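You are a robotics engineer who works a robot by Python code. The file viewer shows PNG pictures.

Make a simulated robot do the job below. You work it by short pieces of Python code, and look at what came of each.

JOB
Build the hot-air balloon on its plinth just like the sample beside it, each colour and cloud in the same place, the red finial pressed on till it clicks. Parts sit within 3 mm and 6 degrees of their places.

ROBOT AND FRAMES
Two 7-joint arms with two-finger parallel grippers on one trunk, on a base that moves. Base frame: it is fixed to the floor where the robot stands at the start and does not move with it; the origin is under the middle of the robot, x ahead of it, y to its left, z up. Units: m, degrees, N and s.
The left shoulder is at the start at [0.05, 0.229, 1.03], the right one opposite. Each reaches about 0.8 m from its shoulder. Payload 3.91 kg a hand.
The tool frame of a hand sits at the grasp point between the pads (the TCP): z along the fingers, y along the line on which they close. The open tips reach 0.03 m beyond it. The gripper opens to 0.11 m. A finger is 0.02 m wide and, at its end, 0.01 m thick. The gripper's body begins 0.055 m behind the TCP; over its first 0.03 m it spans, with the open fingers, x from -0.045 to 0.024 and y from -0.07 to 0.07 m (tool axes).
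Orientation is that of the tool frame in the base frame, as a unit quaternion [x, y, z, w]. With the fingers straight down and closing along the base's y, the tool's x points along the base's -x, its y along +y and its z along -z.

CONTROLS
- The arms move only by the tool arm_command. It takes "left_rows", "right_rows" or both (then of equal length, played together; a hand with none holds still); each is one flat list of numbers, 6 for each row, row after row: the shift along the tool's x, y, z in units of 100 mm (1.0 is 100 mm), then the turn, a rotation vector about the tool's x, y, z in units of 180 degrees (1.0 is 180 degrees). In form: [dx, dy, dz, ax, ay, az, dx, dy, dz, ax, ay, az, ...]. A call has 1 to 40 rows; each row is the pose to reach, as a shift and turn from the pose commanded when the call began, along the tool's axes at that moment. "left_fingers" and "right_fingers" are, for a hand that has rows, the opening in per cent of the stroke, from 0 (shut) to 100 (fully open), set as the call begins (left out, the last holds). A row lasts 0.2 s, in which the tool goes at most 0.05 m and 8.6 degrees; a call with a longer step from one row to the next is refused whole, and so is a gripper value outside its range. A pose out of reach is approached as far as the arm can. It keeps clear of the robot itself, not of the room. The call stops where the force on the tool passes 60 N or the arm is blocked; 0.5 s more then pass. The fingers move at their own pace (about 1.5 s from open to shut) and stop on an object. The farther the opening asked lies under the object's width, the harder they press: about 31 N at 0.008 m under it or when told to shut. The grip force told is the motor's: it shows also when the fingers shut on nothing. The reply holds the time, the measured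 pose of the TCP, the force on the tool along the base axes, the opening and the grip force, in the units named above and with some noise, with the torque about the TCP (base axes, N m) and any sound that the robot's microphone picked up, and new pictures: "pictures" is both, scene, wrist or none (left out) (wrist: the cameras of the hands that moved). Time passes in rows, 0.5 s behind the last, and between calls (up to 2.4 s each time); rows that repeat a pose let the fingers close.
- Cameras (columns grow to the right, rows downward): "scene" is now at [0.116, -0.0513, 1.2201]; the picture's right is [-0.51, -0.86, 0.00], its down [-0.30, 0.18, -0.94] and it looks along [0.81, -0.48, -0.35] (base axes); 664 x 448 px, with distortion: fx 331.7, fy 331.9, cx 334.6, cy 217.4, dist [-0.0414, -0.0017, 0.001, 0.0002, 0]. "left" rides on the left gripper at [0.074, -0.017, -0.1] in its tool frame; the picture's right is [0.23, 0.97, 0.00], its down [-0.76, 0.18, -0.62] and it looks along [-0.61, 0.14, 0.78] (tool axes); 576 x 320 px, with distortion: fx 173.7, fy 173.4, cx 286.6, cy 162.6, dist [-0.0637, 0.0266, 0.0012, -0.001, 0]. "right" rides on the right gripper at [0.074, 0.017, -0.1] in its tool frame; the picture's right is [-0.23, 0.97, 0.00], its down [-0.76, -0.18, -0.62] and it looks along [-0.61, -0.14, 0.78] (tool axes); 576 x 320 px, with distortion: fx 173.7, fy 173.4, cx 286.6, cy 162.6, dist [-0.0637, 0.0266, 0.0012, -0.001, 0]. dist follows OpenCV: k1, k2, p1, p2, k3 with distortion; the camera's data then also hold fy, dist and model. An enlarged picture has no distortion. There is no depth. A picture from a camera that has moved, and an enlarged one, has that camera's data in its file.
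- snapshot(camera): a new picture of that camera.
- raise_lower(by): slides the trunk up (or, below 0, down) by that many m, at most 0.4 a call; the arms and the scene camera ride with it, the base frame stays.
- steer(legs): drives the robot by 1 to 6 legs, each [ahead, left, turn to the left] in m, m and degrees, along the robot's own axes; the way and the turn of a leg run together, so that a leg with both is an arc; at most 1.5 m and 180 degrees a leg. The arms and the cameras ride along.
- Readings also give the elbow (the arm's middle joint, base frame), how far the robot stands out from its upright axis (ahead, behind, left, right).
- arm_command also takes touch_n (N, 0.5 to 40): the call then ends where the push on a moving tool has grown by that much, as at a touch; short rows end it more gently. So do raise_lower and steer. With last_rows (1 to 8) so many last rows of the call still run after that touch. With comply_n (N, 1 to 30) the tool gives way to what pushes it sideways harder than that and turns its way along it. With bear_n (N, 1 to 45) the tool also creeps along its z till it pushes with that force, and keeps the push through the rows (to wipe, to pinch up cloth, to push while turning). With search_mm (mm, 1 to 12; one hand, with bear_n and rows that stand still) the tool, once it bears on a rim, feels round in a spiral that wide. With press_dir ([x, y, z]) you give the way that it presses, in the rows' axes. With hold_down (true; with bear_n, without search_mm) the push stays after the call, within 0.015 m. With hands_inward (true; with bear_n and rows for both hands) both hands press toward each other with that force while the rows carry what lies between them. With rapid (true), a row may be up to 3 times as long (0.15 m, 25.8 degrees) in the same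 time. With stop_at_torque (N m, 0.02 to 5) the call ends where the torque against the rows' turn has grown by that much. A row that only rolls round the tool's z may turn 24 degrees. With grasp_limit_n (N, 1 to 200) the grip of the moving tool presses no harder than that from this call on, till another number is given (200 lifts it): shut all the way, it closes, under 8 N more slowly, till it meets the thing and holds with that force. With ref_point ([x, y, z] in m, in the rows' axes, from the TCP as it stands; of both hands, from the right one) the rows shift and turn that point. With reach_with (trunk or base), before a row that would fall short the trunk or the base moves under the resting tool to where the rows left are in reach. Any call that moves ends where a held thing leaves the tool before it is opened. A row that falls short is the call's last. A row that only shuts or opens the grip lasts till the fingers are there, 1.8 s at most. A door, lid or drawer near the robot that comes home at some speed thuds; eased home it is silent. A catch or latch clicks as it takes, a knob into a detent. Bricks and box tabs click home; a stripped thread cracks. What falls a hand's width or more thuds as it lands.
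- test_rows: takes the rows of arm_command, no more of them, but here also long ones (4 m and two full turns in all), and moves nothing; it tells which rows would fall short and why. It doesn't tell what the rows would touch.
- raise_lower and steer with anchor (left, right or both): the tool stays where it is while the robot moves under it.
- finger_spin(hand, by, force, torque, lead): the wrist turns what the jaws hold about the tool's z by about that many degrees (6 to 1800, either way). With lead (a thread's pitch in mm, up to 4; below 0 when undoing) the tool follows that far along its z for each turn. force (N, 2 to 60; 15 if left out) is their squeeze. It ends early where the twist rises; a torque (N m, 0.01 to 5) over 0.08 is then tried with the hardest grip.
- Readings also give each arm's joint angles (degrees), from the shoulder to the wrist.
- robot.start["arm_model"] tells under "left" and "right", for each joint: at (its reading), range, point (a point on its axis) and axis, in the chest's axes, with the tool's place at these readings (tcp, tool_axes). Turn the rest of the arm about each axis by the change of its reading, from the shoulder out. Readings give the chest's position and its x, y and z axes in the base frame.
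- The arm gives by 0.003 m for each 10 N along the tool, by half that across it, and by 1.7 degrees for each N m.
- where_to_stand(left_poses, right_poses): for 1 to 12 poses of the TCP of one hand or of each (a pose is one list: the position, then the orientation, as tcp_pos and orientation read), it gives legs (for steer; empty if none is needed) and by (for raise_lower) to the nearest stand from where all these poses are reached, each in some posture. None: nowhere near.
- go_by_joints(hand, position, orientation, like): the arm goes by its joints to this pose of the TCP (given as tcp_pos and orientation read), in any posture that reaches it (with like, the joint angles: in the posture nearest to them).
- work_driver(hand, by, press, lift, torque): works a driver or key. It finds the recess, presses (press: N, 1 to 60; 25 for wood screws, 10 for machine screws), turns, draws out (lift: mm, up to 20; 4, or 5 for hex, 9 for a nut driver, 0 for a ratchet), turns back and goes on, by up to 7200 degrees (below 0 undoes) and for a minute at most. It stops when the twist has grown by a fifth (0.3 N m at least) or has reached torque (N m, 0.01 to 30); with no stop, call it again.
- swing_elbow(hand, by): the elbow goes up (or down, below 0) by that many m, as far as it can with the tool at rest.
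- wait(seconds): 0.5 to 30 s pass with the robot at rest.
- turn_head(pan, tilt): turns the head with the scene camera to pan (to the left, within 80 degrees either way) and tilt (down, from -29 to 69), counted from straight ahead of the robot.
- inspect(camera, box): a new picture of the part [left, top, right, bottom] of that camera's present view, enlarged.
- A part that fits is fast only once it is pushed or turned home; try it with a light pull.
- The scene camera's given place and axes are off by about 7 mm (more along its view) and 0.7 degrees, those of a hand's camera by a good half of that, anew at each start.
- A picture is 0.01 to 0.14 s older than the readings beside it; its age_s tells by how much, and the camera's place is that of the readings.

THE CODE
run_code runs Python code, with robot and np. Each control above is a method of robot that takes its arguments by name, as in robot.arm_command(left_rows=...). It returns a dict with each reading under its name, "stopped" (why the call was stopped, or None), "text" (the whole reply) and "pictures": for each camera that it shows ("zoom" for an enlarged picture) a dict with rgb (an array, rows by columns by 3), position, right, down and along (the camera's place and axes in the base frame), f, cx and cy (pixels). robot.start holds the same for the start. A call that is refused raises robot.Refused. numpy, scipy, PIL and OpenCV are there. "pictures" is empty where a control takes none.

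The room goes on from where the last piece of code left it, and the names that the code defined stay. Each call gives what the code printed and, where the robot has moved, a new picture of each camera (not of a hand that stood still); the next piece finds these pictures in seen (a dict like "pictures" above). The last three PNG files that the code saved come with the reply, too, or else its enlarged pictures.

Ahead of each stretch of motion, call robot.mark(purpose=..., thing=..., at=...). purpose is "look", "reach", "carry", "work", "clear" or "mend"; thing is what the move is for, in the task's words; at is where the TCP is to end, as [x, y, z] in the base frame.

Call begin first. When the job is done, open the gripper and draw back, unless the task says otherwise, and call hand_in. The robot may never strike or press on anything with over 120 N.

Request:
begin()

```text
The code runs in /workdir/runs/start0.
clock: 0.0
left_tcp_pos: [0.3504, -0.0352, 1.1152]
left_orientation: [0.0, 1.0, 0.0, 0.0]
left_ft_force: [0.0, 0.4, 0.0]
left_moment: [-0.04, 0.0, 0.0]
left_grip_width: 0.1102
left_finger_force: 0.0
left_joint angles: [115.5, 4.1, -67.7, 82.3, -65.5, 115.2, -91.2]
left_elbow: [0.3274, 0.2369, 1.1722]
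right_tcp_pos: [0.2866, -0.3025, 1.169]
right_orientation: [0.002, 1.0, 0.0, 0.0]
right_ft_force: [-0.3, 0.2, 0.2]
right_moment: [-0.01, 0.0, 0.01]
right_grip_width: 0.1099
right_finger_force: 0.2
right_joint angles: [0.0, 128.6, 41.9, 102.8, -38.8, 111.7, -141.4]
right_elbow: [0.0677, -0.4642, 1.2342]
trunk travel left (down, up): [-0.25, 0.253]
robot x, y, heading: [-0.0001, 0.0017, -0.0]
stands out: [0.402, 0.295, 0.297, 0.537]
chest position: [0.0001, -0.0003, 1.029]
chest axes: [[1.0, 0.0, 0.0], [0.0, 1.0, 0.0], [0.0, 0.0, 1.0]]
head pan, tilt: [-30.6, 20.6]
at 0 s; pictures: scene, right, left
```

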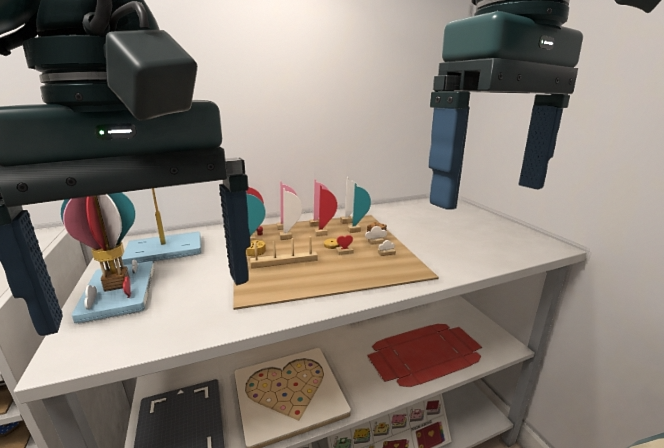

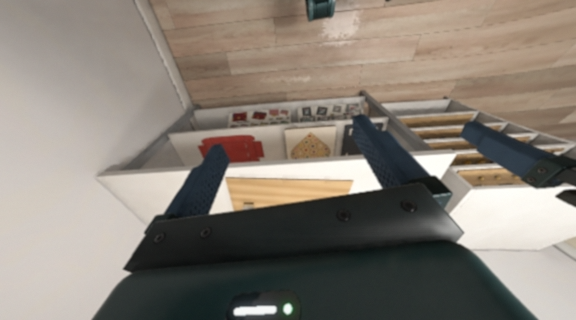

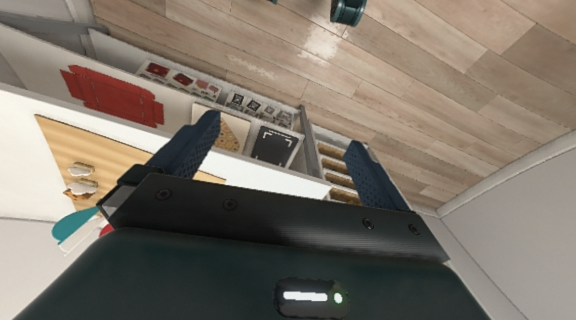

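```python
from PIL import Image
import json
print(robot.start.keys())
print(robot.start['text'] if 'text' in robot.start else '')
for k,v in robot.start['pictures'].items():
    print(k, {a:b for a,b in v.items() if a!='rgb'})
print(json.dumps(robot.start['arm_model'],default=lambda o:np.array(o).tolist()))
r=robot.inspect(camera='scene', box=[40,170,260,330])
r=robot.inspect(camera='scene', box=[220,160,440,320])
print(r['text'])
```

```text
dict_keys(['stopped', 'text', 'clock', 'left_tcp_pos', 'left_orientation', 'left_ft_force', 'left_moment', 'left_grip_width', 'left_finger_force', 'left_joint angles', 'left_elbow', 'right_tcp_pos', 'right_orientation', 'right_ft_force', 'right_moment', 'right_grip_width', 'right_finger_force', 'right_joint angles', 'right_elbow', 'trunk travel left (down, up)', 'robot x, y, heading', 'stands out', 'chest position', 'chest axes', 'head pan, tilt', 'pictures', 'arm_model'])
clock: 0.0
left_tcp_pos: [0.3504, -0.0352, 1.1152]
left_orientation: [0.0, 1.0, 0.0, 0.0]
left_ft_force: [0.0, 0.4, 0.0]
left_moment: [-0.04, 0.0, 0.0]
left_grip_width: 0.1102
left_finger_force: 0.0
left_joint angles: [115.5, 4.1, -67.7, 82.3, -65.5, 115.2, -91.2]
left_elbow: [0.3274, 0.2369, 1.1722]
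right_tcp_pos: [0.2866, -0.3025, 1.169]
right_orientation: [0.002, 1.0, 0.0, 0.0]
right_ft_force: [-0.3, 0.2, 0.2]
right_moment: [-0.01, 0.0, 0.01]
right_grip_width: 0.1099
right_finger_force: 0.2
right_joint angles: [0.0, 128.6, 41.9, 102.8, -38.8, 111.7, -141.4]
right_elbow: [0.0677, -0.4642, 1.2342]
trunk travel left (down, up): [-0.25, 0.253]
robot x, y, heading: [-0.0001, 0.0017, -0.0]
stands out: [0.402, 0.295, 0.297, 0.537]
chest position: [0.0001, -0.0003, 1.029]
chest axes: [[1.0, 0.0, 0.0], [0.0, 1.0, 0.0], [0.0, 0.0, 1.0]]
head pan, tilt: [-30.6, 20.6]
scene {'position': array([ 0.116 , -0.0513,  1.2201]), 'right': array([-0.5097, -0.8604,  0.    ]), 'down': array([-0.3031,  0.1795, -0.9359]), 'along': array([ 0.8052, -0.477 , -0.3523]), 'f': 331.7, 'cx': 334.6, 'cy': 217.4, 'fy': 331.9, 'dist': array([-0.0414, -0.0017,  0.001 ,  0.0002,  0.    ]), 'model': 'radial', 'age_s': 0.021}
right {'position': array([ 0.2123, -0.2853,  1.2705]), 'right': array([0.2279, 0.9736, 0.0025]), 'down': array([ 0.7607, -0.1797,  0.6238]), 'along': array([ 0.6078, -0.1403, -0.7815]), 'f': 173.7, 'cx': 286.6, 'cy': 162.6, 'fy': 173.4, 'dist': array([-0.0637,  0.0266,  0.0012, -0.001 ,  0.    ]), 'model': 'radial', 'age_s': 0.045}
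left {'position': array([ 0.2787, -0.052 ,  1.2151]), 'right': array([-2.276e-01,  9.737e-01, -4.000e-04]), 'down': array([0.7605, 0.1781, 0.6245]), 'along': array([ 0.6081,  0.1418, -0.7811]), 'f': 173.7, 'cx': 286.6, 'cy': 162.6, 'fy': 173.4, 'dist': array([-0.0637,  0.0266,  0.0012, -0.001 ,  0.    ]), 'model': 'radial', 'age_s': 0.035}
{"left": {"at": [115.5, 4.07, -67.7, 82.26, -65.52, 115.16, -91.16], "range": [[-66.0, 170.0], [-23.0, 147.0], [-147.0, 147.0], [2.0, 144.0], [-164.0, 164.0], [-115.0, 115.0], [-172.0, 172.0]], "point": [[0.05, 0.1646, 0.0], [0.05, 0.229, 0.0], [0.1337, 0.2356, 0.0399], [0.327, 0.2326, 0.1406], [0.3469, 0.1496, 0.1889], [0.3505, -0.035, 0.2756], [0.3506, -0.035, 0.2206]], "axis": [[0.0, -1.0, 0.0], [-0.4306, 0.0, 0.9026], [-0.9003, -0.071, -0.4295], [0.4227, -0.3785, -0.8234], [-0.0181, 0.9049, -0.4252], [0.9998, 0.0203, 0.0006], [-0.0006, 0.0001, 1.0]], "slides": [false, false, false, false, false, false, false], "tcp": [0.3507, -0.035, 0.0856], "tool_axes": [[-1.0, -0.0001, -0.0006], [-0.0001, 1.0, -0.0001], [0.0006, -0.0001, -1.0]]}, "right": {"at": [-0.01, 128.58, 41.88, 102.76, -38.82, 111.75, -141.37], "range": [[-66.0, 170.0], [-23.0, 147.0], [-147.0, 147.0], [2.0, 144.0], [-164.0, 164.0], [-115.0, 115.0], [-172.0, 172.0]], "point": [[0.05, -0.1646, 0.0], [0.05, -0.229, 0.0], [0.05, -0.3017, 0.058], [0.0649, -0.463, 0.2038], [0.1379, -0.4209, 0.2539], [0.286, -0.3028, 0.3296], [0.2861, -0.3028, 0.2746]], "axis": [[0.0, -1.0, 0.0], [-1.0, 0.0, 0.0001], [0.0001, -0.7817, 0.6236], [-0.6676, 0.4643, 0.5821], [0.7262, 0.5787, 0.3712], [-0.6232, 0.782, -0.0001], [0.0006, 0.0004, -1.0]], "slides": [false, false, false, false, false, false, false], "tcp": [0.2862, -0.3027, 0.1396], "tool_axes": [[-1.0, 0.0013, -0.0006], [0.0013, 1.0, 0.0004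], [0.0006, 0.0004, -1.0]]}}
2.77 times; it has an f, cx and cy of its own
at 0 s; pictures: 002_zoom.png, 003_zoom.png
```

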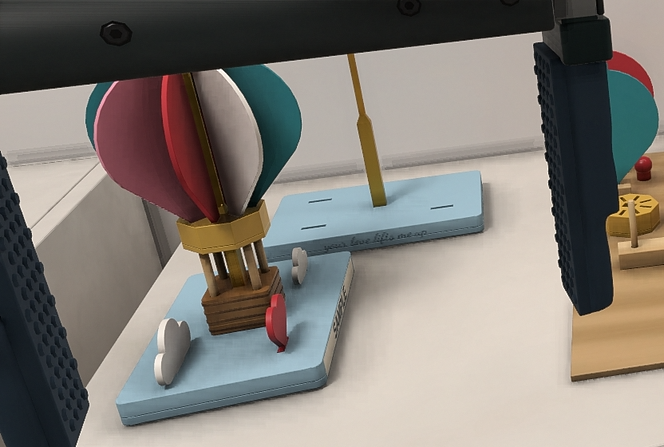

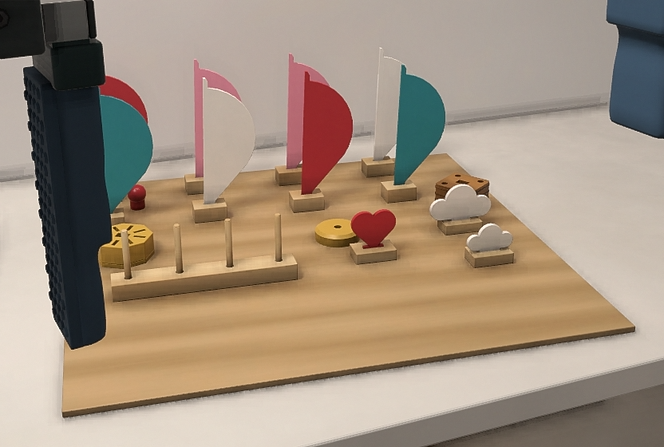

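```python
import cv2
def save(pic,name): Image.fromarray(pic['rgb']).save(name)
Z={}
def zoom(cam,box,name=None):
    r=robot.inspect(camera=cam,box=[int(b) for b in box]); p=r['pictures']['zoom']
    if name: Z[name]=p
    return p
def ray(p,u,v):
    x=(u-p['cx'])/p['f']; y=(v-p['cy'])/p.get('fy',p['f'])
    if p.get('dist') is not None and np.any(p['dist']):
        K=np.array([[p['f'],0,p['cx']],[0,p.get('fy',p['f']),p['cy']],[0,0,1]])
        x,y=cv2.undistortPoints(np.array([[[u,v]]],float),K,np.array(p['dist'],float))[0,0]
    d=np.array(p['along'])+x*np.array(p['right'])+y*np.array(p['down'])
    return np.array(p['position'],float),d/np.linalg.norm(d)
def onz(p,u,v,z):
    o,d=ray(p,u,v); return o+d*(z-o[2])/d[2]
def proj(p,P):
    P=np.atleast_2d(P)-np.array(p['position'])
    R=np.array([p['right'],p['down'],p['along']])
    Q=P@R.T
    K=np.array([[p['f'],0,p['cx']],[0,p.get('fy',p['f']),p['cy']],[0,0,1]])
    dist=np.array(p['dist'],float) if p.get('dist') is not None else np.zeros(5)
    return cv2.projectPoints(Q.astype(float),np.zeros(3),np.zeros(3),K,dist)[0][:,0]
def tri(obs):
    A=np.zeros((3,3));b=np.zeros(3);rs=[]
    for p,u,v in obs:
        o,d=ray(p,u,v);M=np.eye(3)-np.outer(d,d);A+=M;b+=M@o;rs.append((o,M))
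    X=np.linalg.solve(A,b)
    return X,[round(float(np.linalg.norm(M@(X-o)))*1000,1) for o,M in rs]
S0=robot.start['pictures']
# table corner
print(tri([(S0['scene'],588,254),(S0['right'],97,177)]))
print(tri([(S0['scene'],438,278),(S0['right'],226,178),(S0['left'],35,114)]))
print(tri([(S0['scene'],234,307),(S0['right'],353,181)]))
p=zoom('scene',[50,200,170,330],'s0a')
p=zoom('scene',[115,175,225,265],'s0b')
p=zoom('scene',[320,200,410,265],'s0c')
print({a:b for a,b in p.items() if a!='rgb'})
```

```text
(array([ 0.47583663, -1.11583249,  0.78841017]), [10.0, 10.0])
(array([ 0.57199798, -0.59307053,  0.82365187]), [7.3, 6.0, 1.6])
(array([ 0.68041479, -0.15569092,  0.83525418]), [4.2, 4.2])
{'position': array([ 0.116 , -0.0513,  1.2201]), 'right': array([-0.5097, -0.8604,  0.    ]), 'down': array([-0.3031,  0.1795, -0.9359]), 'along': array([ 0.8052, -0.477 , -0.3523]), 'f': 2276.6, 'cx': 122.6, 'cy': 119.9, 'age_s': 0.021}
at 0 s; pictures: 004_zoom.png, 005_zoom.png, 006_zoom.png
```

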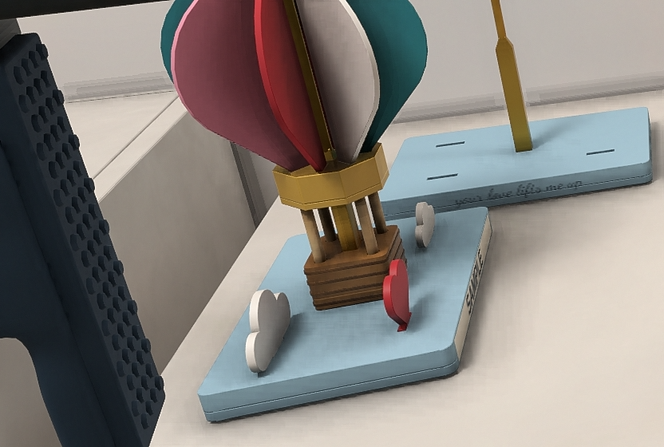

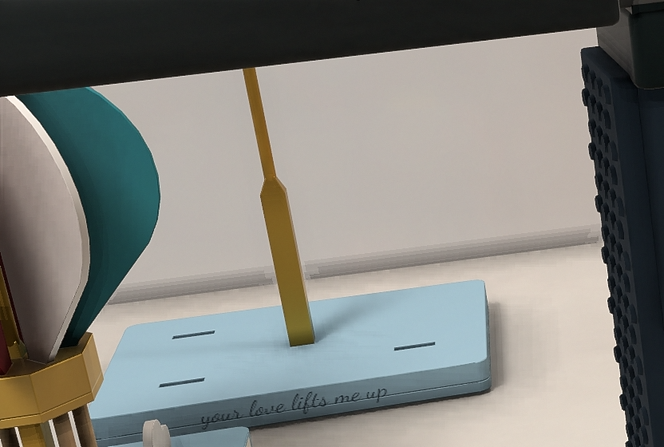

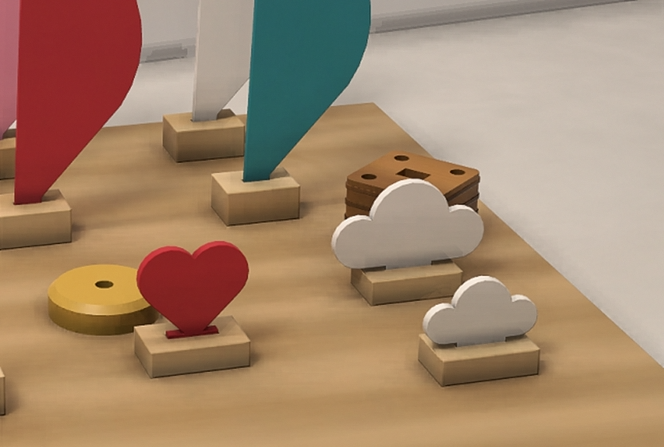

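```python
s=S0['scene']
for zt in (0.81,0.825):
  print(zt)
  for n,(u,v) in dict(tR=(588,252),tL=(15,391),tLback=(92,254),tRback=(466,201),trayFL=(234,307),trayFR=(438,278),trayBR=(372,216),sampleFL=(74,323),sampleFR=(145,310),plinthFR=(202,254),mast=(163,246),dow1=(255,268),dow2=(319,261),basket=(377,236),cloudS=(386,255),heart=(346,255),collar=(256,253),teal=(359,232)).items():
    print(n,onz(s,u,v,zt).round(3))
```

```text
0.81
tR [ 0.455 -1.079  0.81 ]
tL [0.662 0.186 0.81 ]
tLback [1.15  0.118 0.81 ]
tRback [ 0.944 -1.164  0.81 ]
trayFL [ 0.71  -0.163  0.81 ]
trayFR [ 0.578 -0.61   0.81 ]
trayBR [ 0.998 -0.728  0.81 ]
sampleFL [0.812 0.123 0.81 ]
sampleFR [ 0.79  -0.002  0.81 ]
plinthFR [ 0.994 -0.151  0.81 ]
mast [ 1.105 -0.062  0.81 ]
dow1 [ 0.846 -0.252  0.81 ]
dow2 [ 0.797 -0.408  0.81 ]
basket [ 0.849 -0.636  0.81 ]
cloudS [ 0.735 -0.579  0.81 ]
heart [ 0.79  -0.486  0.81 ]
collar [ 0.925 -0.281  0.81 ]
teal [ 0.902 -0.606  0.81 ]
0.825
tR [ 0.442 -1.042  0.825]
tL [0.642 0.177 0.825]
tLback [1.112 0.111 0.825]
tRback [ 0.914 -1.123  0.825]
trayFL [ 0.688 -0.159  0.825]
trayFR [ 0.561 -0.589  0.825]
trayBR [ 0.966 -0.703  0.825]
sampleFL [0.787 0.117 0.825]
sampleFR [ 0.766 -0.004  0.825]
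plinthFR [ 0.962 -0.147  0.825]
mast [ 1.069 -0.061  0.825]
dow1 [ 0.819 -0.245  0.825]
dow2 [ 0.772 -0.395  0.825]
basket [ 0.822 -0.615  0.825]
cloudS [ 0.712 -0.56   0.825]
heart [ 0.765 -0.47   0.825]
collar [ 0.896 -0.272  0.825]
teal [ 0.873 -0.586  0.825]
at 0 s; pictures: none, as the robot has not moved
```

```python
print(onz(S0['right'],320,18,0.05), onz(S0['left'],346,24,0.05), onz(S0['left'],272,2,0.05))
for zt in (0.80,0.825):
  print([onz(S0['right'],u,v,zt).round(3) for u,v in [(97,177),(300,163),(456,152)]])
  print([onz(S0['left'],u,v,zt).round(3) for u,v in [(0,85),(150,131),(331,183)]])
p=zoom('right',[200,0,576,260])
p=zoom('left',[0,0,450,260])
p=zoom('scene',[0,150,330,448])
```

```text
[ 0.2072354  -0.09095629  0.05      ] [0.18468376 0.25301278 0.05      ] [ 0.18970303 -0.1481256   0.05      ]
[array([ 0.479, -1.093,  0.8  ]), array([ 0.591, -0.325,  0.8  ]), array([0.666, 0.209, 0.8  ])]
[array([ 0.53 , -0.641,  0.8  ]), array([ 0.578, -0.366,  0.8  ]), array([0.654, 0.19 , 0.8  ])]
[array([ 0.465, -1.05 ,  0.825]), array([ 0.571, -0.323,  0.825]), array([0.642, 0.183, 0.825])]
[array([ 0.515, -0.605,  0.825]), array([ 0.56 , -0.347,  0.825]), array([0.631, 0.176, 0.825])]
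at 0 s; pictures: 007_zoom.png, 008_zoom.png, 009_zoom.png
```

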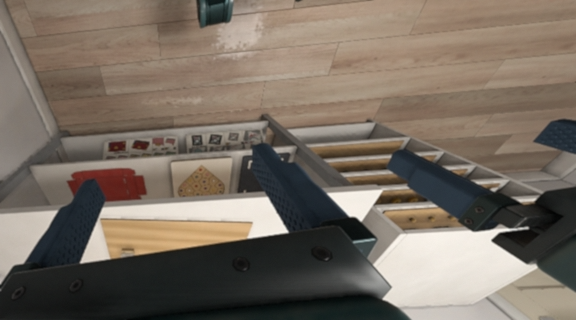

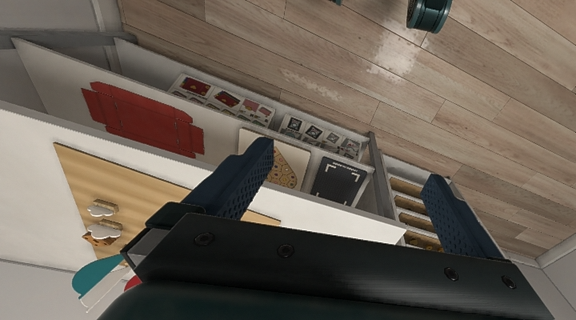

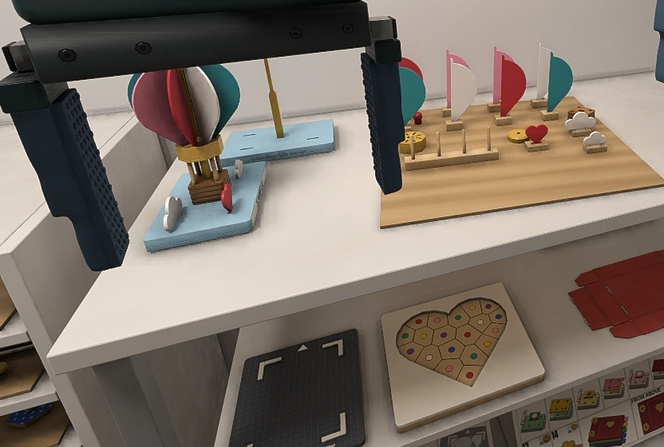

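```python
robot.mark(purpose="look", thing="free floor beside the table", at=[0.35,-0.035,1.115])
r=robot.turn_head(pan=-78,tilt=42)
S1=r['pictures']['scene']
print(r['text'])
print([onz(S0['right'],u,v,0.0).round(3) for u,v in [(192,108),(363,92),(150,0)]])
print([onz(S0['left'],u,v,0.0).round(3) for u,v in [(88,30),(303,106)]])
```

```text
clock: 1.6
left_tcp_pos: [0.3504, -0.0352, 1.1152]
left_orientation: [0.0, 1.0, 0.0, 0.0]
left_ft_force: [-0.1, 1.2, 1.2]
left_moment: [0.02, 0.01, 0.03]
left_grip_width: 0.1102
left_finger_force: 0.0
left_joint angles: [115.5, 4.1, -67.7, 82.3, -65.5, 115.2, -91.2]
left_elbow: [0.3274, 0.2369, 1.1722]
right_tcp_pos: [0.2866, -0.3025, 1.169]
right_orientation: [0.002, 1.0, 0.0, 0.0]
right_ft_force: [0.8, -0.6, 0.9]
right_moment: [-0.03, -0.02, 0.03]
right_grip_width: 0.1099
right_finger_force: 0.1
right_joint angles: [0.0, 128.6, 41.9, 102.8, -38.8, 111.7, -141.4]
right_elbow: [0.0677, -0.4642, 1.2342]
trunk travel left (down, up): [-0.25, 0.253]
robot x, y, heading: [-0.0001, 0.0017, -0.0]
stands out: [0.402, 0.295, 0.297, 0.537]
chest position: [0.0001, -0.0003, 1.029]
chest axes: [[1.0, 0.0, 0.0], [0.0, 1.0, 0.0], [0.0, 0.0, 1.0]]
head pan, tilt: [-78.1, 42.1]
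[array([ 0.517, -1.091,  0.   ]), array([0.693, 0.17 , 0.   ]), array([-0.078, -0.977,  0.   ])]
[array([ 0.544, -1.136,  0.   ]), array([0.693, 0.165, 0.   ])]
at 2 s; pictures: scene
```

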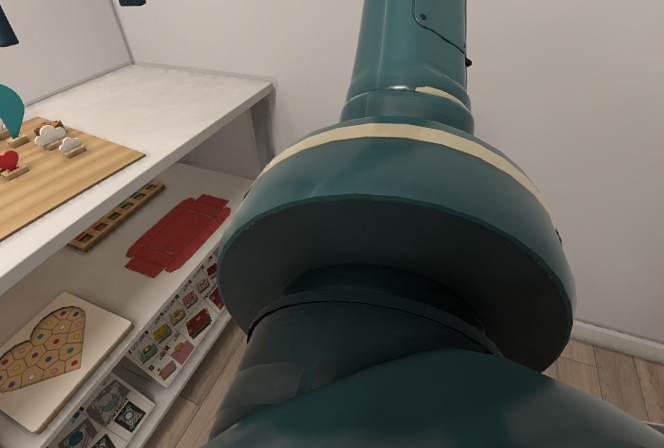

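```python
p=zoom('left',[240,0,400,90],'lw')
p=zoom('right',[250,0,410,90],'rw')
print(S1['position'],S1['along'])
```

```text
[ 0.0479 -0.0877  1.1841] [ 0.1535 -0.7264 -0.6699]
at 2 s; pictures: 012_zoom.png, 013_zoom.png
```

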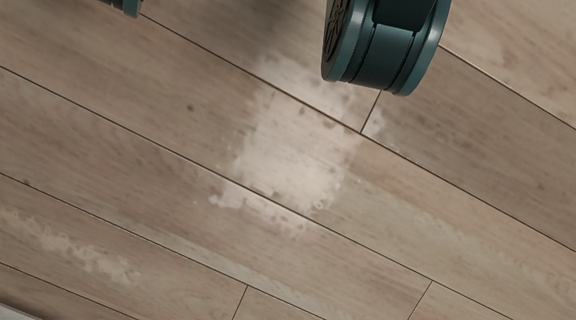

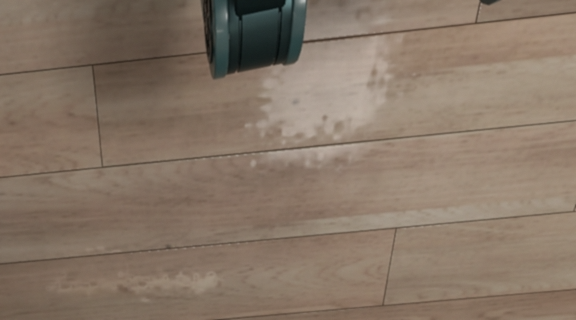

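```python
print(tri([(Z['lw'],137,17),(Z['rw'],296,63)]))
print(tri([(Z['lw'],328,81),(Z['rw'],487,4)]))
for z in (0.1,0.2,0.3,0.5):
    print(z,onz(Z['lw'],328,81,z).round(3),onz(Z['lw'],404,95,z).round(3),onz(Z['rw'],218,78,z).round(3),onz(Z['rw'],296,63,z).round(3))
from scipy.spatial.transform import Rotation as Rot
AM=robot.start['arm_model']
def fk(hand,q,full=False):
    m=AM[hand]; T=np.eye(4); pts=[]
    for i in range(7):
        a=np.array(m['axis'][i],float);a/=np.linalg.norm(a);p=np.array(m['point'][i],float)
        pts.append(T[:3,:3]@p+T[:3,3])
        R=Rot.from_rotvec(a*np.radians(q[i]-m['at'][i])).as_matrix()
        Ti=np.eye(4);Ti[:3,:3]=R;Ti[:3,3]=p-R@p
        T=T@Ti
    P=T[:3,:3]@np.array(m['tcp'])+T[:3,3]; Rt=T[:3,:3]@np.array(m['tool_axes']).T
    return (P,Rt,np.array(pts)) if full else (P,Rt)
for q in ([0,0,0,2,0,0,0],[90,0,0,2,0,0,0],[0,90,0,2,0,0,0],[0,0,0,90,0,0,0],[0,0,0,90,0,45,0]):
    P,R,pts=fk('left',q,True);print(q,P.round(3),R.T.round(2).tolist(),pts[[3,5]].round(3).tolist())
```

```text
(array([ 0.21935327, -0.10154385,  0.41358912]), [0.8, 0.8])
(array([0.21887307, 0.1112355 , 0.38811098]), [2.0, 2.0])
0.1 [0.201 0.167 0.1  ] [0.19  0.284 0.1  ] [ 0.211 -0.153  0.1  ] [ 0.221 -0.034  0.1  ]
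0.2 [0.208 0.148 0.2  ] [0.198 0.254 0.2  ] [ 0.211 -0.164  0.2  ] [ 0.22  -0.055  0.2  ]
0.3 [0.215 0.128 0.3  ] [0.206 0.224 0.3  ] [ 0.211 -0.175  0.3  ] [ 0.219 -0.077  0.3  ]
0.5 [0.229 0.089 0.5  ] [0.222 0.164 0.5  ] [ 0.212 -0.198  0.5  ] [ 0.218 -0.12   0.5  ]
[0, 0, 0, 2, 0, 0, 0] [ 0.067  0.229 -0.8  ] [[-1.0, -0.0, -0.03], [-0.0, 1.0, -0.0], [0.03, -0.0, -1.0]] [[0.07, 0.229, -0.31], [0.06, 0.229, -0.611]]
[90, 0, 0, 2, 0, 0, 0] [0.85  0.229 0.017] [[0.03, -0.0, -1.0], [0.0, 1.0, -0.0], [1.0, -0.0, 0.03]] [[0.36, 0.229, 0.02], [0.661, 0.229, 0.01]]
[0, 90, 0, 2, 0, 0, 0] [0.067 1.029 0.   ] [[-1.0, 0.03, -0.0], [-0.0, 0.0, 1.0], [0.03, 1.0, -0.0]] [[0.07, 0.539, 0.0], [0.06, 0.84, 0.0]]
[0, 0, 0, 90, 0, 0, 0] [ 0.56   0.229 -0.33 ] [[0.0, -0.0, -1.0], [0.0, 1.0, -0.0], [1.0, -0.0, 0.0]] [[0.07, 0.229, -0.31], [0.37, 0.229, -0.33]]
[0, 0, 0, 90, 0, 45, 0] [ 0.504  0.229 -0.196] [[0.71, -0.0, -0.71], [0.0, 1.0, -0.0], [0.71, -0.0, 0.71]] [[0.07, 0.229, -0.31], [0.37, 0.229, -0.33]]
at 2 s; pictures: none, as the robot has not moved
```

```python
robot.mark(purpose="look", thing="room between the base and the shelf", at=[0.35,-0.035,1.315])
r=robot.raise_lower(by=0.2)
print(r['text'])
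r=robot.turn_head(pan=25,tilt=69)
S2=r['pictures']['scene']
print(S2['position'],S2['along'])
```

```text
clock: 4.6
left_tcp_pos: [0.3518, -0.0347, 1.3145]
left_orientation: [0.0, 1.0, 0.0, 0.0]
left_ft_force: [0.0, 0.8, -0.4]
left_moment: [0.04, -0.02, 0.0]
left_grip_width: 0.1102
left_finger_force: 0.1
left_joint angles: [115.4, 4.1, -67.6, 82.3, -65.6, 115.2, -91.1]
left_elbow: [0.3267, 0.2342, 1.3678]
right_tcp_pos: [0.286, -0.3029, 1.3696]
right_orientation: [0.002, 1.0, 0.0, 0.0]
right_ft_force: [-0.3, 0.0, 0.0]
right_moment: [0.0, 0.01, 0.02]
right_grip_width: 0.1099
right_finger_force: 0.1
right_joint angles: [0.2, 128.6, 41.7, 102.8, -38.7, 111.7, -141.4]
right_elbow: [0.0623, -0.4635, 1.4331]
trunk travel left (down, up): [-0.45, 0.053]
robot x, y, heading: [-0.0001, 0.0017, -0.0]
stands out: [0.403, 0.295, 0.297, 0.537]
chest position: [-0.0004, -0.0003, 1.2286]
chest axes: [[1.0, 0.0, -0.0001], [0.0, 1.0, 0.0], [0.0001, 0.0, 1.0]]
head pan, tilt: [-78.1, 42.1]
[0.0828 0.025  1.3486] [ 0.3297  0.154  -0.9314]
at 7 s; pictures: scene, right, left
```

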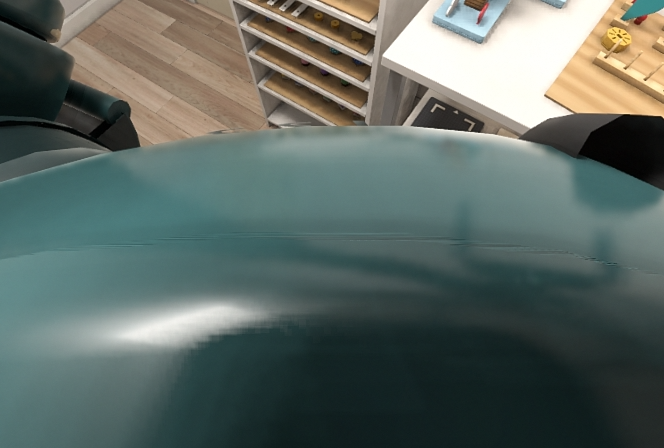

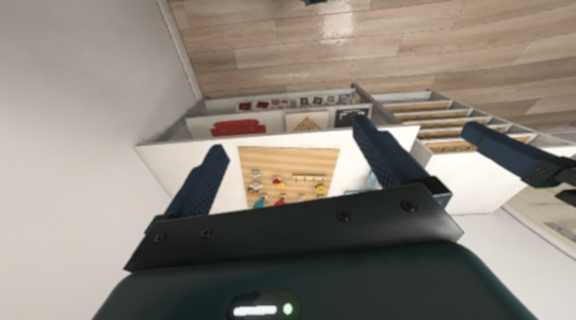

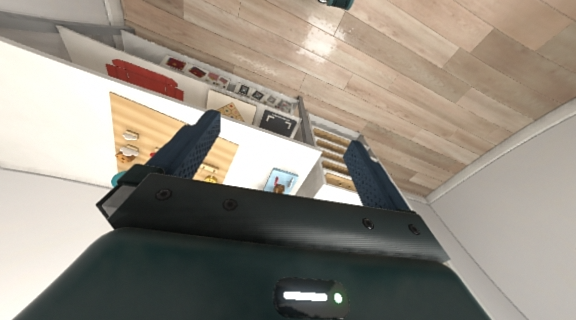

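```python
H2=dict(seen)
print(tri([(S0['scene'],15,391),(S2,383,57),(H2['right'],420,126),(H2['left'],323,152)]))
print(tri([(S0['scene'],234,307),(S2,545,94),(H2['right'],340,151),(H2['left'],239,145)]))
print(tri([(S0['scene'],438,278),(S1,145,154),(H2['right'],238,146),(H2['left'],109,92)]))
print(tri([(S0['scene'],588,252),(S1,277,80),(H2['right'],135,146)]))
print(tri([(S0['scene'],466,201),(S1,133,64)]))
for z in (0.82,0.83,0.84,0.85):
    print(z,onz(Z['s0b'],302,345,z+0.018).round(3))
```

```text
(array([0.64152152, 0.17933001, 0.82977561]), [4.9, 7.4, 5.0, 7.3])
(array([ 0.68867879, -0.15601171,  0.83127618]), [6.0, 4.8, 8.6, 3.4])
(array([ 0.57303997, -0.59885596,  0.81844814]), [3.8, 2.7, 6.3, 5.0])
(array([ 0.45322327, -1.07279112,  0.81276519]), [0.7, 13.2, 13.8])
(array([ 0.58266581, -0.67545112,  0.98468867]), [5.1, 5.1])
0.82 [ 1.046 -0.062  0.838]
0.83 [ 1.022 -0.062  0.848]
0.84 [ 0.998 -0.062  0.858]
0.85 [ 0.973 -0.061  0.868]
at 7 s; pictures: none, as the robot has not moved
```

```python
from scipy.spatial.transform import Slerp
import time
rs=[robot.snapshot(camera='right') for i in range(6)]
print(rs[0].keys()); print(rs[0]['text'])
print([np.round(x['pictures']['right']['position'],4) for x in rs])
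LAST=r
def pose(r,h): return np.array(r[h+'_tcp_pos'],float),Rot.from_quat(r[h+'_orientation'])
def mkrows(P0,R0,wps,v=0.04,w=7.5,ease=True):
    """wps: list of (P,R); returns list of absolute (P,R) rows, smooth speed"""
    Ps=[np.array(P0)]+[np.array(p,float) for p,_ in wps]; Rs=[R0]+[q for _,q in wps]
    c=[0]
    for i in range(1,len(Ps)):
        c.append(c[-1]+max(np.linalg.norm(Ps[i]-Ps[i-1])/v,np.degrees((Rs[i-1].inv()*Rs[i]).magnitude())/w,1e-6))
    L=c[-1]
    if ease and L>2:
        n=int(np.ceil(L+1.5)); sp=np.ones(n); sp[0]=0.45; sp[-1]=0.3; sp[-2]=0.75
    else:
        n=max(1,int(np.ceil(L))); sp=np.ones(n)
    s=np.cumsum(sp)/sp.sum()*L
    sl=Slerp(c,Rot.concatenate(Rs)); Ps=np.array(Ps)
    return [(np.array([np.interp(t,c,Ps[:,k]) for k in range(3)]),sl(min(t,L))) for t in s]
def flat(P0,R0,rows):
    out=[]
    for P,R in rows:
        out+=list(R0.inv().apply(P-P0)*10)+list((R0.inv()*R).as_rotvec()/np.pi)
    return [float(x) for x in out]
P0,R0=pose(r,'left')
rows=mkrows(P0,R0,[([0.33,0.2,1.2],R0),([0.24,0.42,1.08],R0)])
t=robot.test_rows(left_rows=flat(P0,R0,rows)); print(len(rows),t['text'])
```

```text
dict_keys(['stopped', 'text', 'taken', 'pictures'])
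taken
[array([ 0.2114, -0.2842,  1.4713]), array([ 0.2114, -0.2842,  1.4713]), array([ 0.2114, -0.2842,  1.4713]), array([ 0.2114, -0.2842,  1.4713]), array([ 0.2114, -0.2842,  1.4713]), array([ 0.2114, -0.2842,  1.4713])]
15 every row is in reach
at 7 s; pictures: scene
```

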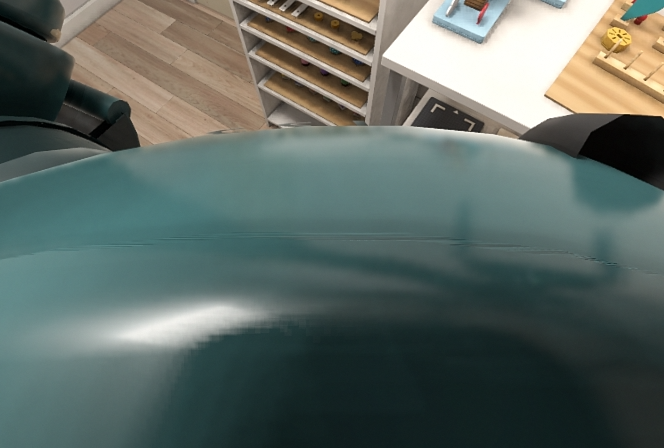

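```python
robot.mark(purpose="clear", thing="left hand out of the head's view", at=[0.24,0.42,1.08])
r=robot.arm_command(left_rows=flat(P0,R0,rows),pictures='both')
print(r['text'])
S3=r['pictures']
```

```text
clock: 10.3
left_tcp_pos: [0.2411, 0.4204, 1.082]
left_orientation: [0.0, 1.0, 0.0, 0.001]
left_ft_force: [0.8, -0.3, 0.6]
left_moment: [0.0, 0.0, 0.01]
left_grip_width: 0.1102
left_finger_force: 0.0
left_joint angles: [99.4, 109.6, -87.5, 134.2, -84.3, 100.3, -155.0]
left_elbow: [-0.0339, 0.5277, 1.2157]
right_tcp_pos: [0.2861, -0.3028, 1.3699]
right_orientation: [0.002, 1.0, 0.0, 0.0]
right_ft_force: [0.4, -0.6, -0.1]
right_moment: [-0.01, 0.01, 0.01]
right_grip_width: 0.1099
right_finger_force: 0.2
right_joint angles: [0.1, 128.8, 41.8, 102.5, -38.7, 111.8, -141.5]
right_elbow: [0.0632, -0.4644, 1.4329]
left joints allow a turn about the tool's z of: [10.0, -320.0]
trunk travel left (down, up): [-0.45, 0.053]
robot x, y, heading: [-0.0001, 0.0017, -0.0]
stands out: [0.334, 0.295, 0.587, 0.537]
chest position: [-0.0006, -0.0002, 1.2289]
chest axes: [[1.0, 0.0, 0.0], [0.0, 1.0, 0.0], [0.0, 0.0, 1.0]]
head pan, tilt: [25.0, 68.7]
at 10 s; pictures: scene, left
```

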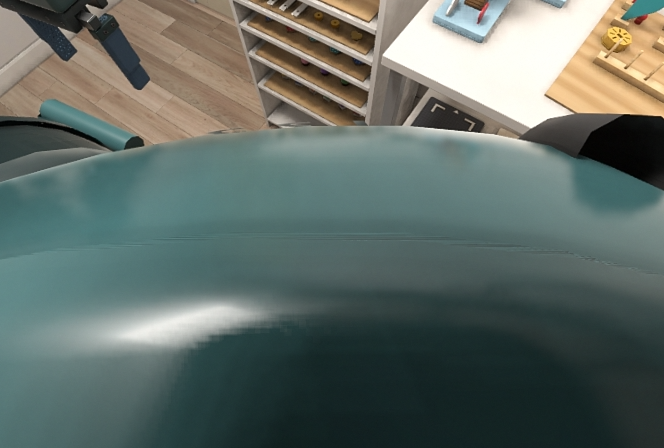

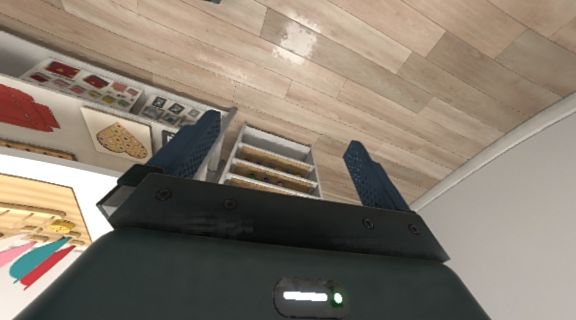

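```python
for nm,p in (('L0',S0['left']),('R0',S0['right']),('L2',H2['left']),('R2',H2['right']),('L3',S3['left'])):
    print(nm,[onz(p,u,0,0.12)[:2].round(2).tolist() for u in range(60,576,60)])
print(tri([(S0['left'],346,24),(H2['left'],340,8)]))
robot.mark(purpose="look", thing="sample, plinth and parts", at=[0.286,-0.303,1.37])
r=robot.turn_head(pan=-8,tilt=32)
S4=r['pictures']['scene']; print(S4['position'])
```

```text
L0 [[0.43, -1.08], [0.36, -0.83], [0.29, -0.57], [0.22, -0.29], [0.16, -0.02], [0.09, 0.26], [0.03, 0.54], [-0.02, 0.8], [-0.05, 1.05]]
R0 [[-0.12, -1.32], [-0.08, -1.05], [-0.02, -0.77], [0.05, -0.48], [0.12, -0.19], [0.18, 0.1], [0.25, 0.39], [0.33, 0.66], [0.41, 0.91]]
L2 [[0.46, -1.27], [0.37, -0.98], [0.28, -0.66], [0.21, -0.34], [0.13, -0.01], [0.05, 0.32], [-0.02, 0.64], [-0.08, 0.96], [-0.12, 1.25]]
R2 [[-0.18, -1.5], [-0.13, -1.19], [-0.06, -0.85], [0.02, -0.52], [0.1, -0.18], [0.17, 0.17], [0.26, 0.5], [0.35, 0.83], [0.45, 1.12]]
L3 [[0.32, -0.59], [0.24, -0.35], [0.17, -0.09], [0.11, 0.17], [0.05, 0.44], [-0.01, 0.71], [-0.07, 0.97], [-0.12, 1.23], [-0.15, 1.47]]
(array([0.24825261, 0.00832365, 1.05067146]), [23.7, 23.7])
[ 0.1248 -0.0133  1.3989]
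at 12 s; pictures: scene
```

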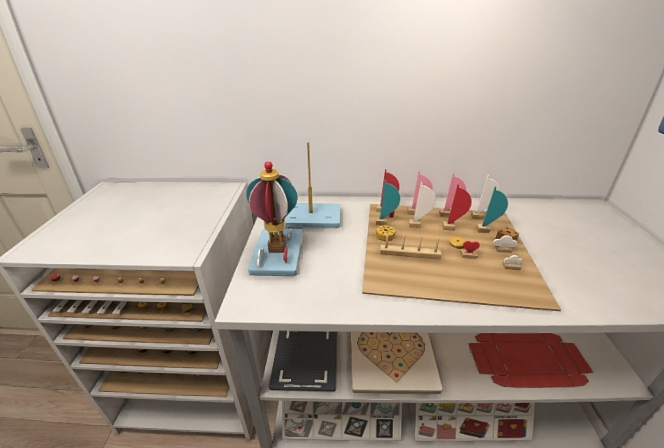

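```python
p=zoom('scene',[215,135,375,285],'s4a')
p=zoom('scene',[365,165,465,265],'s4b')
p=zoom('scene',[440,170,540,275],'s4c')
```

```text
at 12 s; pictures: 029_zoom.png, 030_zoom.png, 031_zoom.png
```

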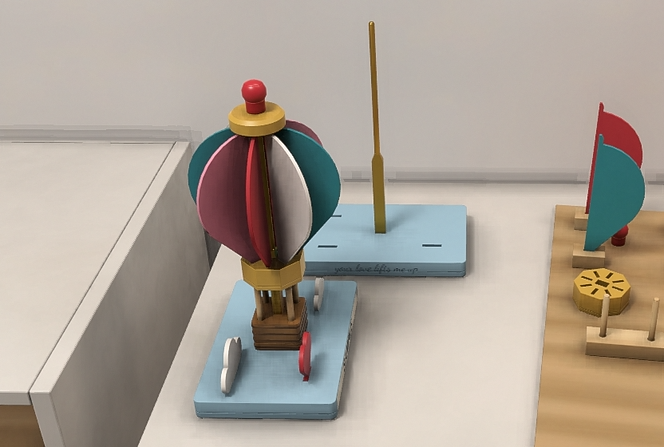

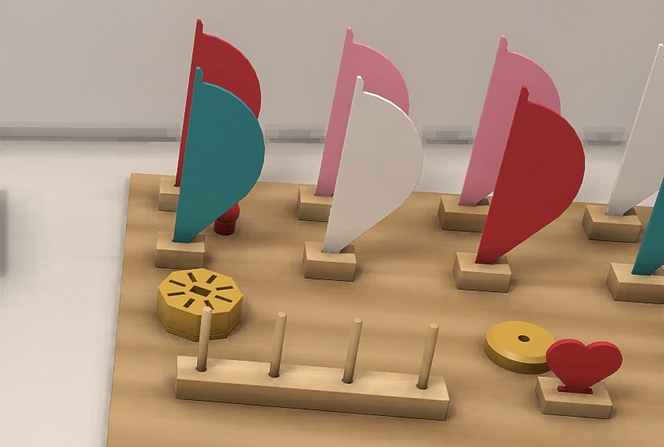

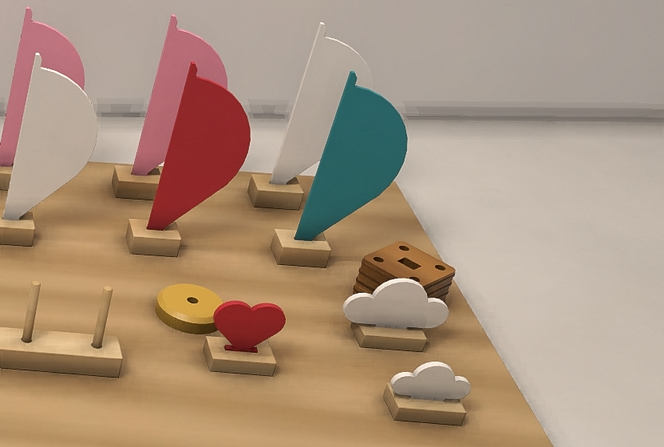

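```python
print('mast foot',tri([(Z['s0b'],302,345),(Z['s4a'],380,233)]))
print('mast shoulder',tri([(Z['s0b'],273,180),(Z['s4a'],378,154)]))
print('slotR',tri([(Z['s0b'],415,346),(Z['s4a'],431,245)]))
print('slotFL',tri([(Z['s0b'],182,383),(Z['s4a'],327,246)]))
print('plinth BR',tri([(Z['s0b'],484,282),(Z['s4a'],465,206)]))
print('cap hole',tri([(Z['s0c'],104,285),(Z['s4c'],192,300)]))
print('basket hole',tri([(Z['s0c'],413,174),(Z['s4c'],409,264)]))
print('tray FL',tri([(S0['scene'],234,307),(S4,363,293)]))
print('tray FR',tri([(S0['scene'],438,278),(S4,561,309)]))
print('table FL',tri([(S0['scene'],15,391),(S4,215,322)]))
zt=0.825
for n,(u,v) in dict(p1b=(180,187),p1f=(183,243),p2b=(326,197),p2f=(333,253),p3b=(470,207),p3f=(487,263),p4b=(610,215),p4f=(645,275),collar=(201,291),d1=(203,370),d4=(423,388),fin=(226,225)).items():
    print(n,onz(Z['s4b'],u,v,zt+0.018).round(3))
o,d=ray(Z['s4a'],372,22); m=onz(Z['s4a'],380,233,zt+0.018); print('mast',m,'top',o+d*(m[0]-o[0])/d[0])
sm=onz(Z['s4a'],280,335,zt+0.018); o,d=ray(Z['s4a'],254,80); print('sample',sm,o+d*(sm[0]-o[0])/d[0])
print([onz(S4,u,v,zt).round(3) for u,v in [(215,322),(660,326),(370,197),(605,201)]])
```

```text
mast foot (array([ 1.04642037, -0.06312675,  0.83819476]), [0.8, 0.8])
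mast shoulder (array([ 1.05020619, -0.06509177,  0.93295075]), [0.6, 0.6])
slotR (array([ 1.01664657, -0.11628012,  0.83667463]), [0.4, 0.4])
slotFL (array([ 1.02850651, -0.00474346,  0.8375713 ]), [0.6, 0.6])
plinth BR (array([ 1.10212092, -0.16639905,  0.83272787]), [0.4, 0.4])
cap hole (array([ 0.84723057, -0.47659019,  0.82989671]), [0.8, 0.8])
basket hole (array([ 0.8429314 , -0.63015492,  0.84858873]), [0.9, 0.9])
tray FL (array([ 0.67679768, -0.15746685,  0.83305606]), [0.5, 0.5])
tray FR (array([ 0.58620033, -0.62275415,  0.8018317 ]), [1.8, 1.8])
table FL (array([0.64427503, 0.17835764, 0.82301357]), [0.3, 0.3])
p1b [ 1.047 -0.299  0.843]
p1f [ 0.971 -0.281  0.843]
p2b [ 1.018 -0.402  0.843]
p2f [ 0.944 -0.381  0.843]
p3b [ 0.99  -0.502  0.843]
p3f [ 0.917 -0.482  0.843]
p4b [ 0.965 -0.598  0.843]
p4f [ 0.888 -0.582  0.843]
collar [ 0.911 -0.277  0.843]
d1 [ 0.826 -0.255  0.843]
d4 [ 0.79  -0.383  0.843]
fin [ 0.99  -0.318  0.843]
mast [ 1.03885139 -0.06347081  0.843     ] top [ 1.03885139 -0.06484379  1.0802175 ]
sample [0.86941241 0.04301148 0.843     ] [0.86941241 0.04030001 1.0963239 ]
[array([0.642, 0.178, 0.825]), array([ 0.485, -0.791,  0.825]), array([ 1.151, -0.286,  0.825]), array([ 1.008, -1.135,  0.825])]
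at 12 s; pictures: none, as the robot has not moved
```

```python
def Rtool(yaw,pitch=90,roll=0):
    """fingers point toward heading yaw, pitched down by pitch; camera on top / far side"""
    a,b=np.radians([yaw,pitch]); d=np.array([np.cos(a),np.sin(a),0])
    z=np.cos(b)*d-np.sin(b)*np.array([0,0,1.]); x=np.sin(b)*d+np.cos(b)*np.array([0,0,1.]); y=np.cross(z,x)
    return Rot.from_matrix(np.column_stack([x,y,z]))*Rot.from_euler('z',roll,degrees=True)
P0,R0=pose(r,'right')
for mid in (90,-90):
    rows=mkrows(P0,R0,[([0.38,-0.28,1.28],Rtool(mid)),([0.47,-0.25,1.18],Rtool(0))],w=8)
    t=robot.test_rows(right_rows=flat(P0,R0,rows)); print(mid,len(rows),t['text'])
print(fk('right',[0,128.6,41.9,102.8,-38.8,111.7,-141.4+90])[1].T.round(2))
```

```text
90 24 every row is in reach
-90 25 right hand would fall short: row 7, 8, 9, 10, 11, 12, 13, 14, 15, 16, 17, 18, 19, 20, 21, 22, 23, 24, 25 (row 7: joint 6, 7 at its end (1 is at the shoulder); short by 0.01 m and 7.0 degrees; another posture of the arm reaches the last pose; with reach_with the robot looks for a place from which the rows are in reach)
[[ 0.  1.  0.]
 [ 1. -0.  0.]
 [ 0.  0. -1.]]
at 12 s; pictures: scene
```

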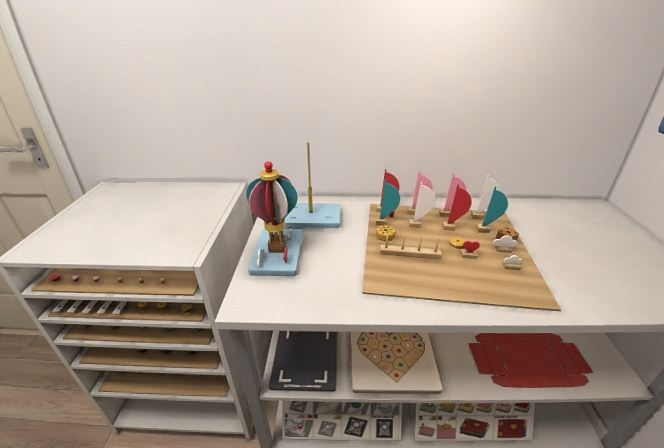

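```python
rows=mkrows(P0,R0,[([0.38,-0.28,1.28],Rtool(90)),([0.47,-0.25,1.18],Rtool(0))],w=8)
robot.mark(purpose="reach", thing="ready pose for the balloon parts", at=[0.47,-0.25,1.18])
r=robot.arm_command(right_rows=flat(P0,R0,rows),right_fingers=60,pictures='both')
print(r['text'])
S5=r['pictures']
p=zoom('right',[150,0,450,200],'r5')
```

```text
clock: 16.9
left_tcp_pos: [0.2412, 0.4202, 1.0821]
left_orientation: [0.0, 1.0, 0.0, 0.0]
left_ft_force: [0.5, 0.2, -0.5]
left_moment: [0.01, 0.02, 0.0]
left_grip_width: 0.1102
left_finger_force: 0.1
left_joint angles: [101.7, 109.6, -89.6, 134.2, -84.8, 100.9, -154.8]
left_elbow: [-0.0317, 0.5262, 1.2119]
right_tcp_pos: [0.471, -0.2498, 1.1789]
right_orientation: [1.0, 0.002, -0.002, -0.001]
right_ft_force: [-1.0, 0.4, 0.2]
right_moment: [0.0, -0.01, 0.01]
right_grip_width: 0.066
right_finger_force: 0.1
right_joint angles: [-41.6, 140.2, 46.0, 94.0, -54.9, 81.0, 36.9]
right_elbow: [0.2265, -0.4173, 1.4033]
right joints allow a turn about the tool's z of: [140.0, -210.0]
trunk travel left (down, up): [-0.45, 0.053]
robot x, y, heading: [-0.0001, 0.0017, -0.0]
stands out: [0.573, 0.295, 0.586, 0.491]
chest position: [-0.0006, -0.0009, 1.2305]
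chest axes: [[1.0, 0.0, -0.0001], [0.0, 1.0, 0.0], [0.0001, 0.0, 1.0]]
head pan, tilt: [-8.0, 32.1]
at 17 s; pictures: scene, right, 036_zoom.png
```

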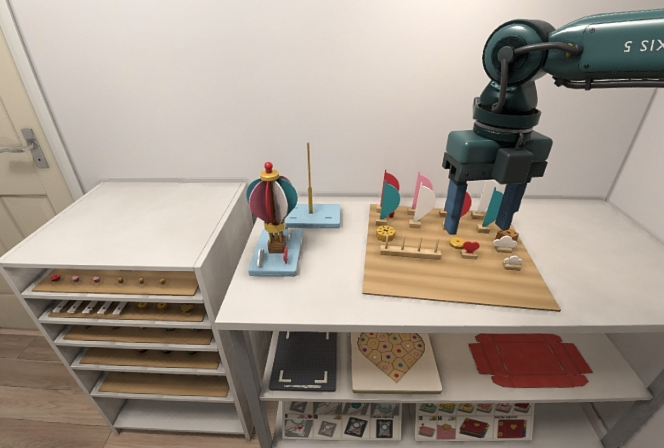

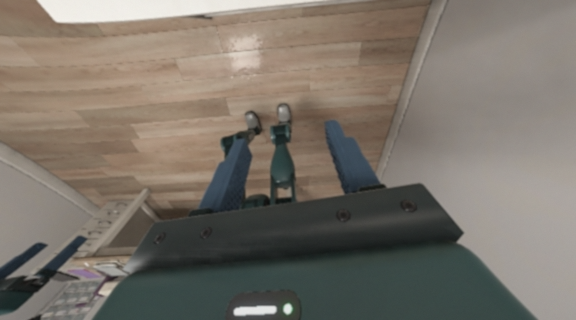

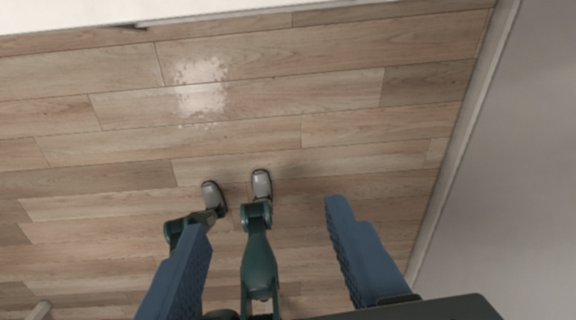

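```python
print(onz(Z['r5'],209,181,0.03),onz(Z['r5'],261,170,0.03))
p=zoom('right',[205,95,315,215],'r5b')
for z in (0.4,0.45,0.5,0.55): print(z,onz(Z['r5'],256,204,z).round(3),onz(Z['r5'],172,222,z).round(3))
print(tri([(H2['right'],316,3),(Z['r5'],256,204)]))
p=zoom('scene',[420,10,600,250],'s5g')
```

```text
[0.10812642 0.11666931 0.03      ] [ 0.10428479 -0.14196673  0.03      ]
0.4 [ 0.118 -0.132  0.4  ] [0.116 0.198 0.4  ]
0.45 [ 0.142 -0.139  0.45 ] [0.141 0.171 0.45 ]
0.5 [ 0.166 -0.147  0.5  ] [0.165 0.145 0.5  ]
0.55 [ 0.191 -0.154  0.55 ] [0.189 0.119 0.55 ]
(array([ 0.15140935, -0.13983305,  0.4691878 ]), [2.4, 2.4])
at 17 s; pictures: 038_zoom.png, 039_zoom.png
```

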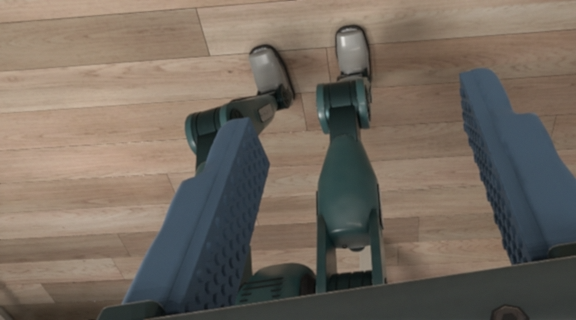

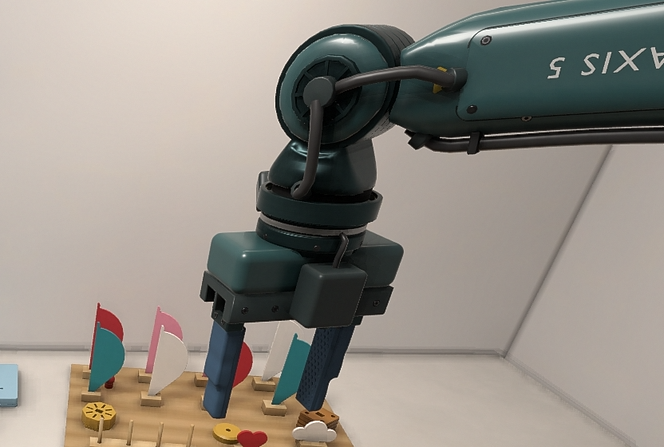

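```python
for n,(u,v) in dict(pelvis=(280,266),thighR=(385,240),thighRtop=(386,285),thighmid=(352,160),kneeR=(371,100)).items():
    print(n,[onz(Z['r5b'],u,v,z).round(3).tolist() for z in (0.5,0.7,0.8,0.9)])
# shelves
print('shelf front', tri([(S0['scene'],533,355),(H2['right'],186,119)]))
print([onz(S4,u,v,0.55).round(3) for u,v in [(262,398),(660,399)]],[onz(S4,u,v,0.6).round(3) for u,v in [(262,398),(660,399)]])
print(tri([(S0['scene'],350,413),(S4,442,391)]))
poses=[[1.075,-0.069,1.04]+list(Rtool(-12).as_quat()),[0.957,-0.63,1.0]+list(Rtool(-105).as_quat()),[1.08,-0.015,0.87]+list(Rtool(78).as_quat())]
print(robot.where_to_stand(right_poses=poses)['text'])
```

```text
pelvis [[-0.298, 0.139, 0.5], [-0.082, 0.035, 0.7], [0.026, -0.016, 0.8], [0.134, -0.068, 0.9]]
thighR [[-0.263, -0.145, 0.5], [-0.056, -0.176, 0.7], [0.048, -0.191, 0.8], [0.151, -0.207, 0.9]]
thighRtop [[-0.435, -0.115, 0.5], [-0.184, -0.154, 0.7], [-0.058, -0.173, 0.8], [0.067, -0.192, 0.9]]
thighmid [[-0.008, -0.123, 0.5], [0.134, -0.159, 0.7], [0.205, -0.177, 0.8], [0.276, -0.196, 0.9]]
kneeR [[0.124, -0.192, 0.5], [0.232, -0.211, 0.7], [0.286, -0.22, 0.8], [0.34, -0.229, 0.9]]
shelf front (array([ 0.509698  , -1.02992059,  0.42802629]), [7.8, 7.8])
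[array([0.617, 0.109, 0.55 ]), array([ 0.447, -0.933,  0.55 ])] [array([0.588, 0.101, 0.6  ]), array([ 0.428, -0.879,  0.6  ])]
(array([ 0.62150393, -0.39994831,  0.45215428]), [2.8, 2.8])
legs: None
by: None
at 17 s; pictures: scene
```

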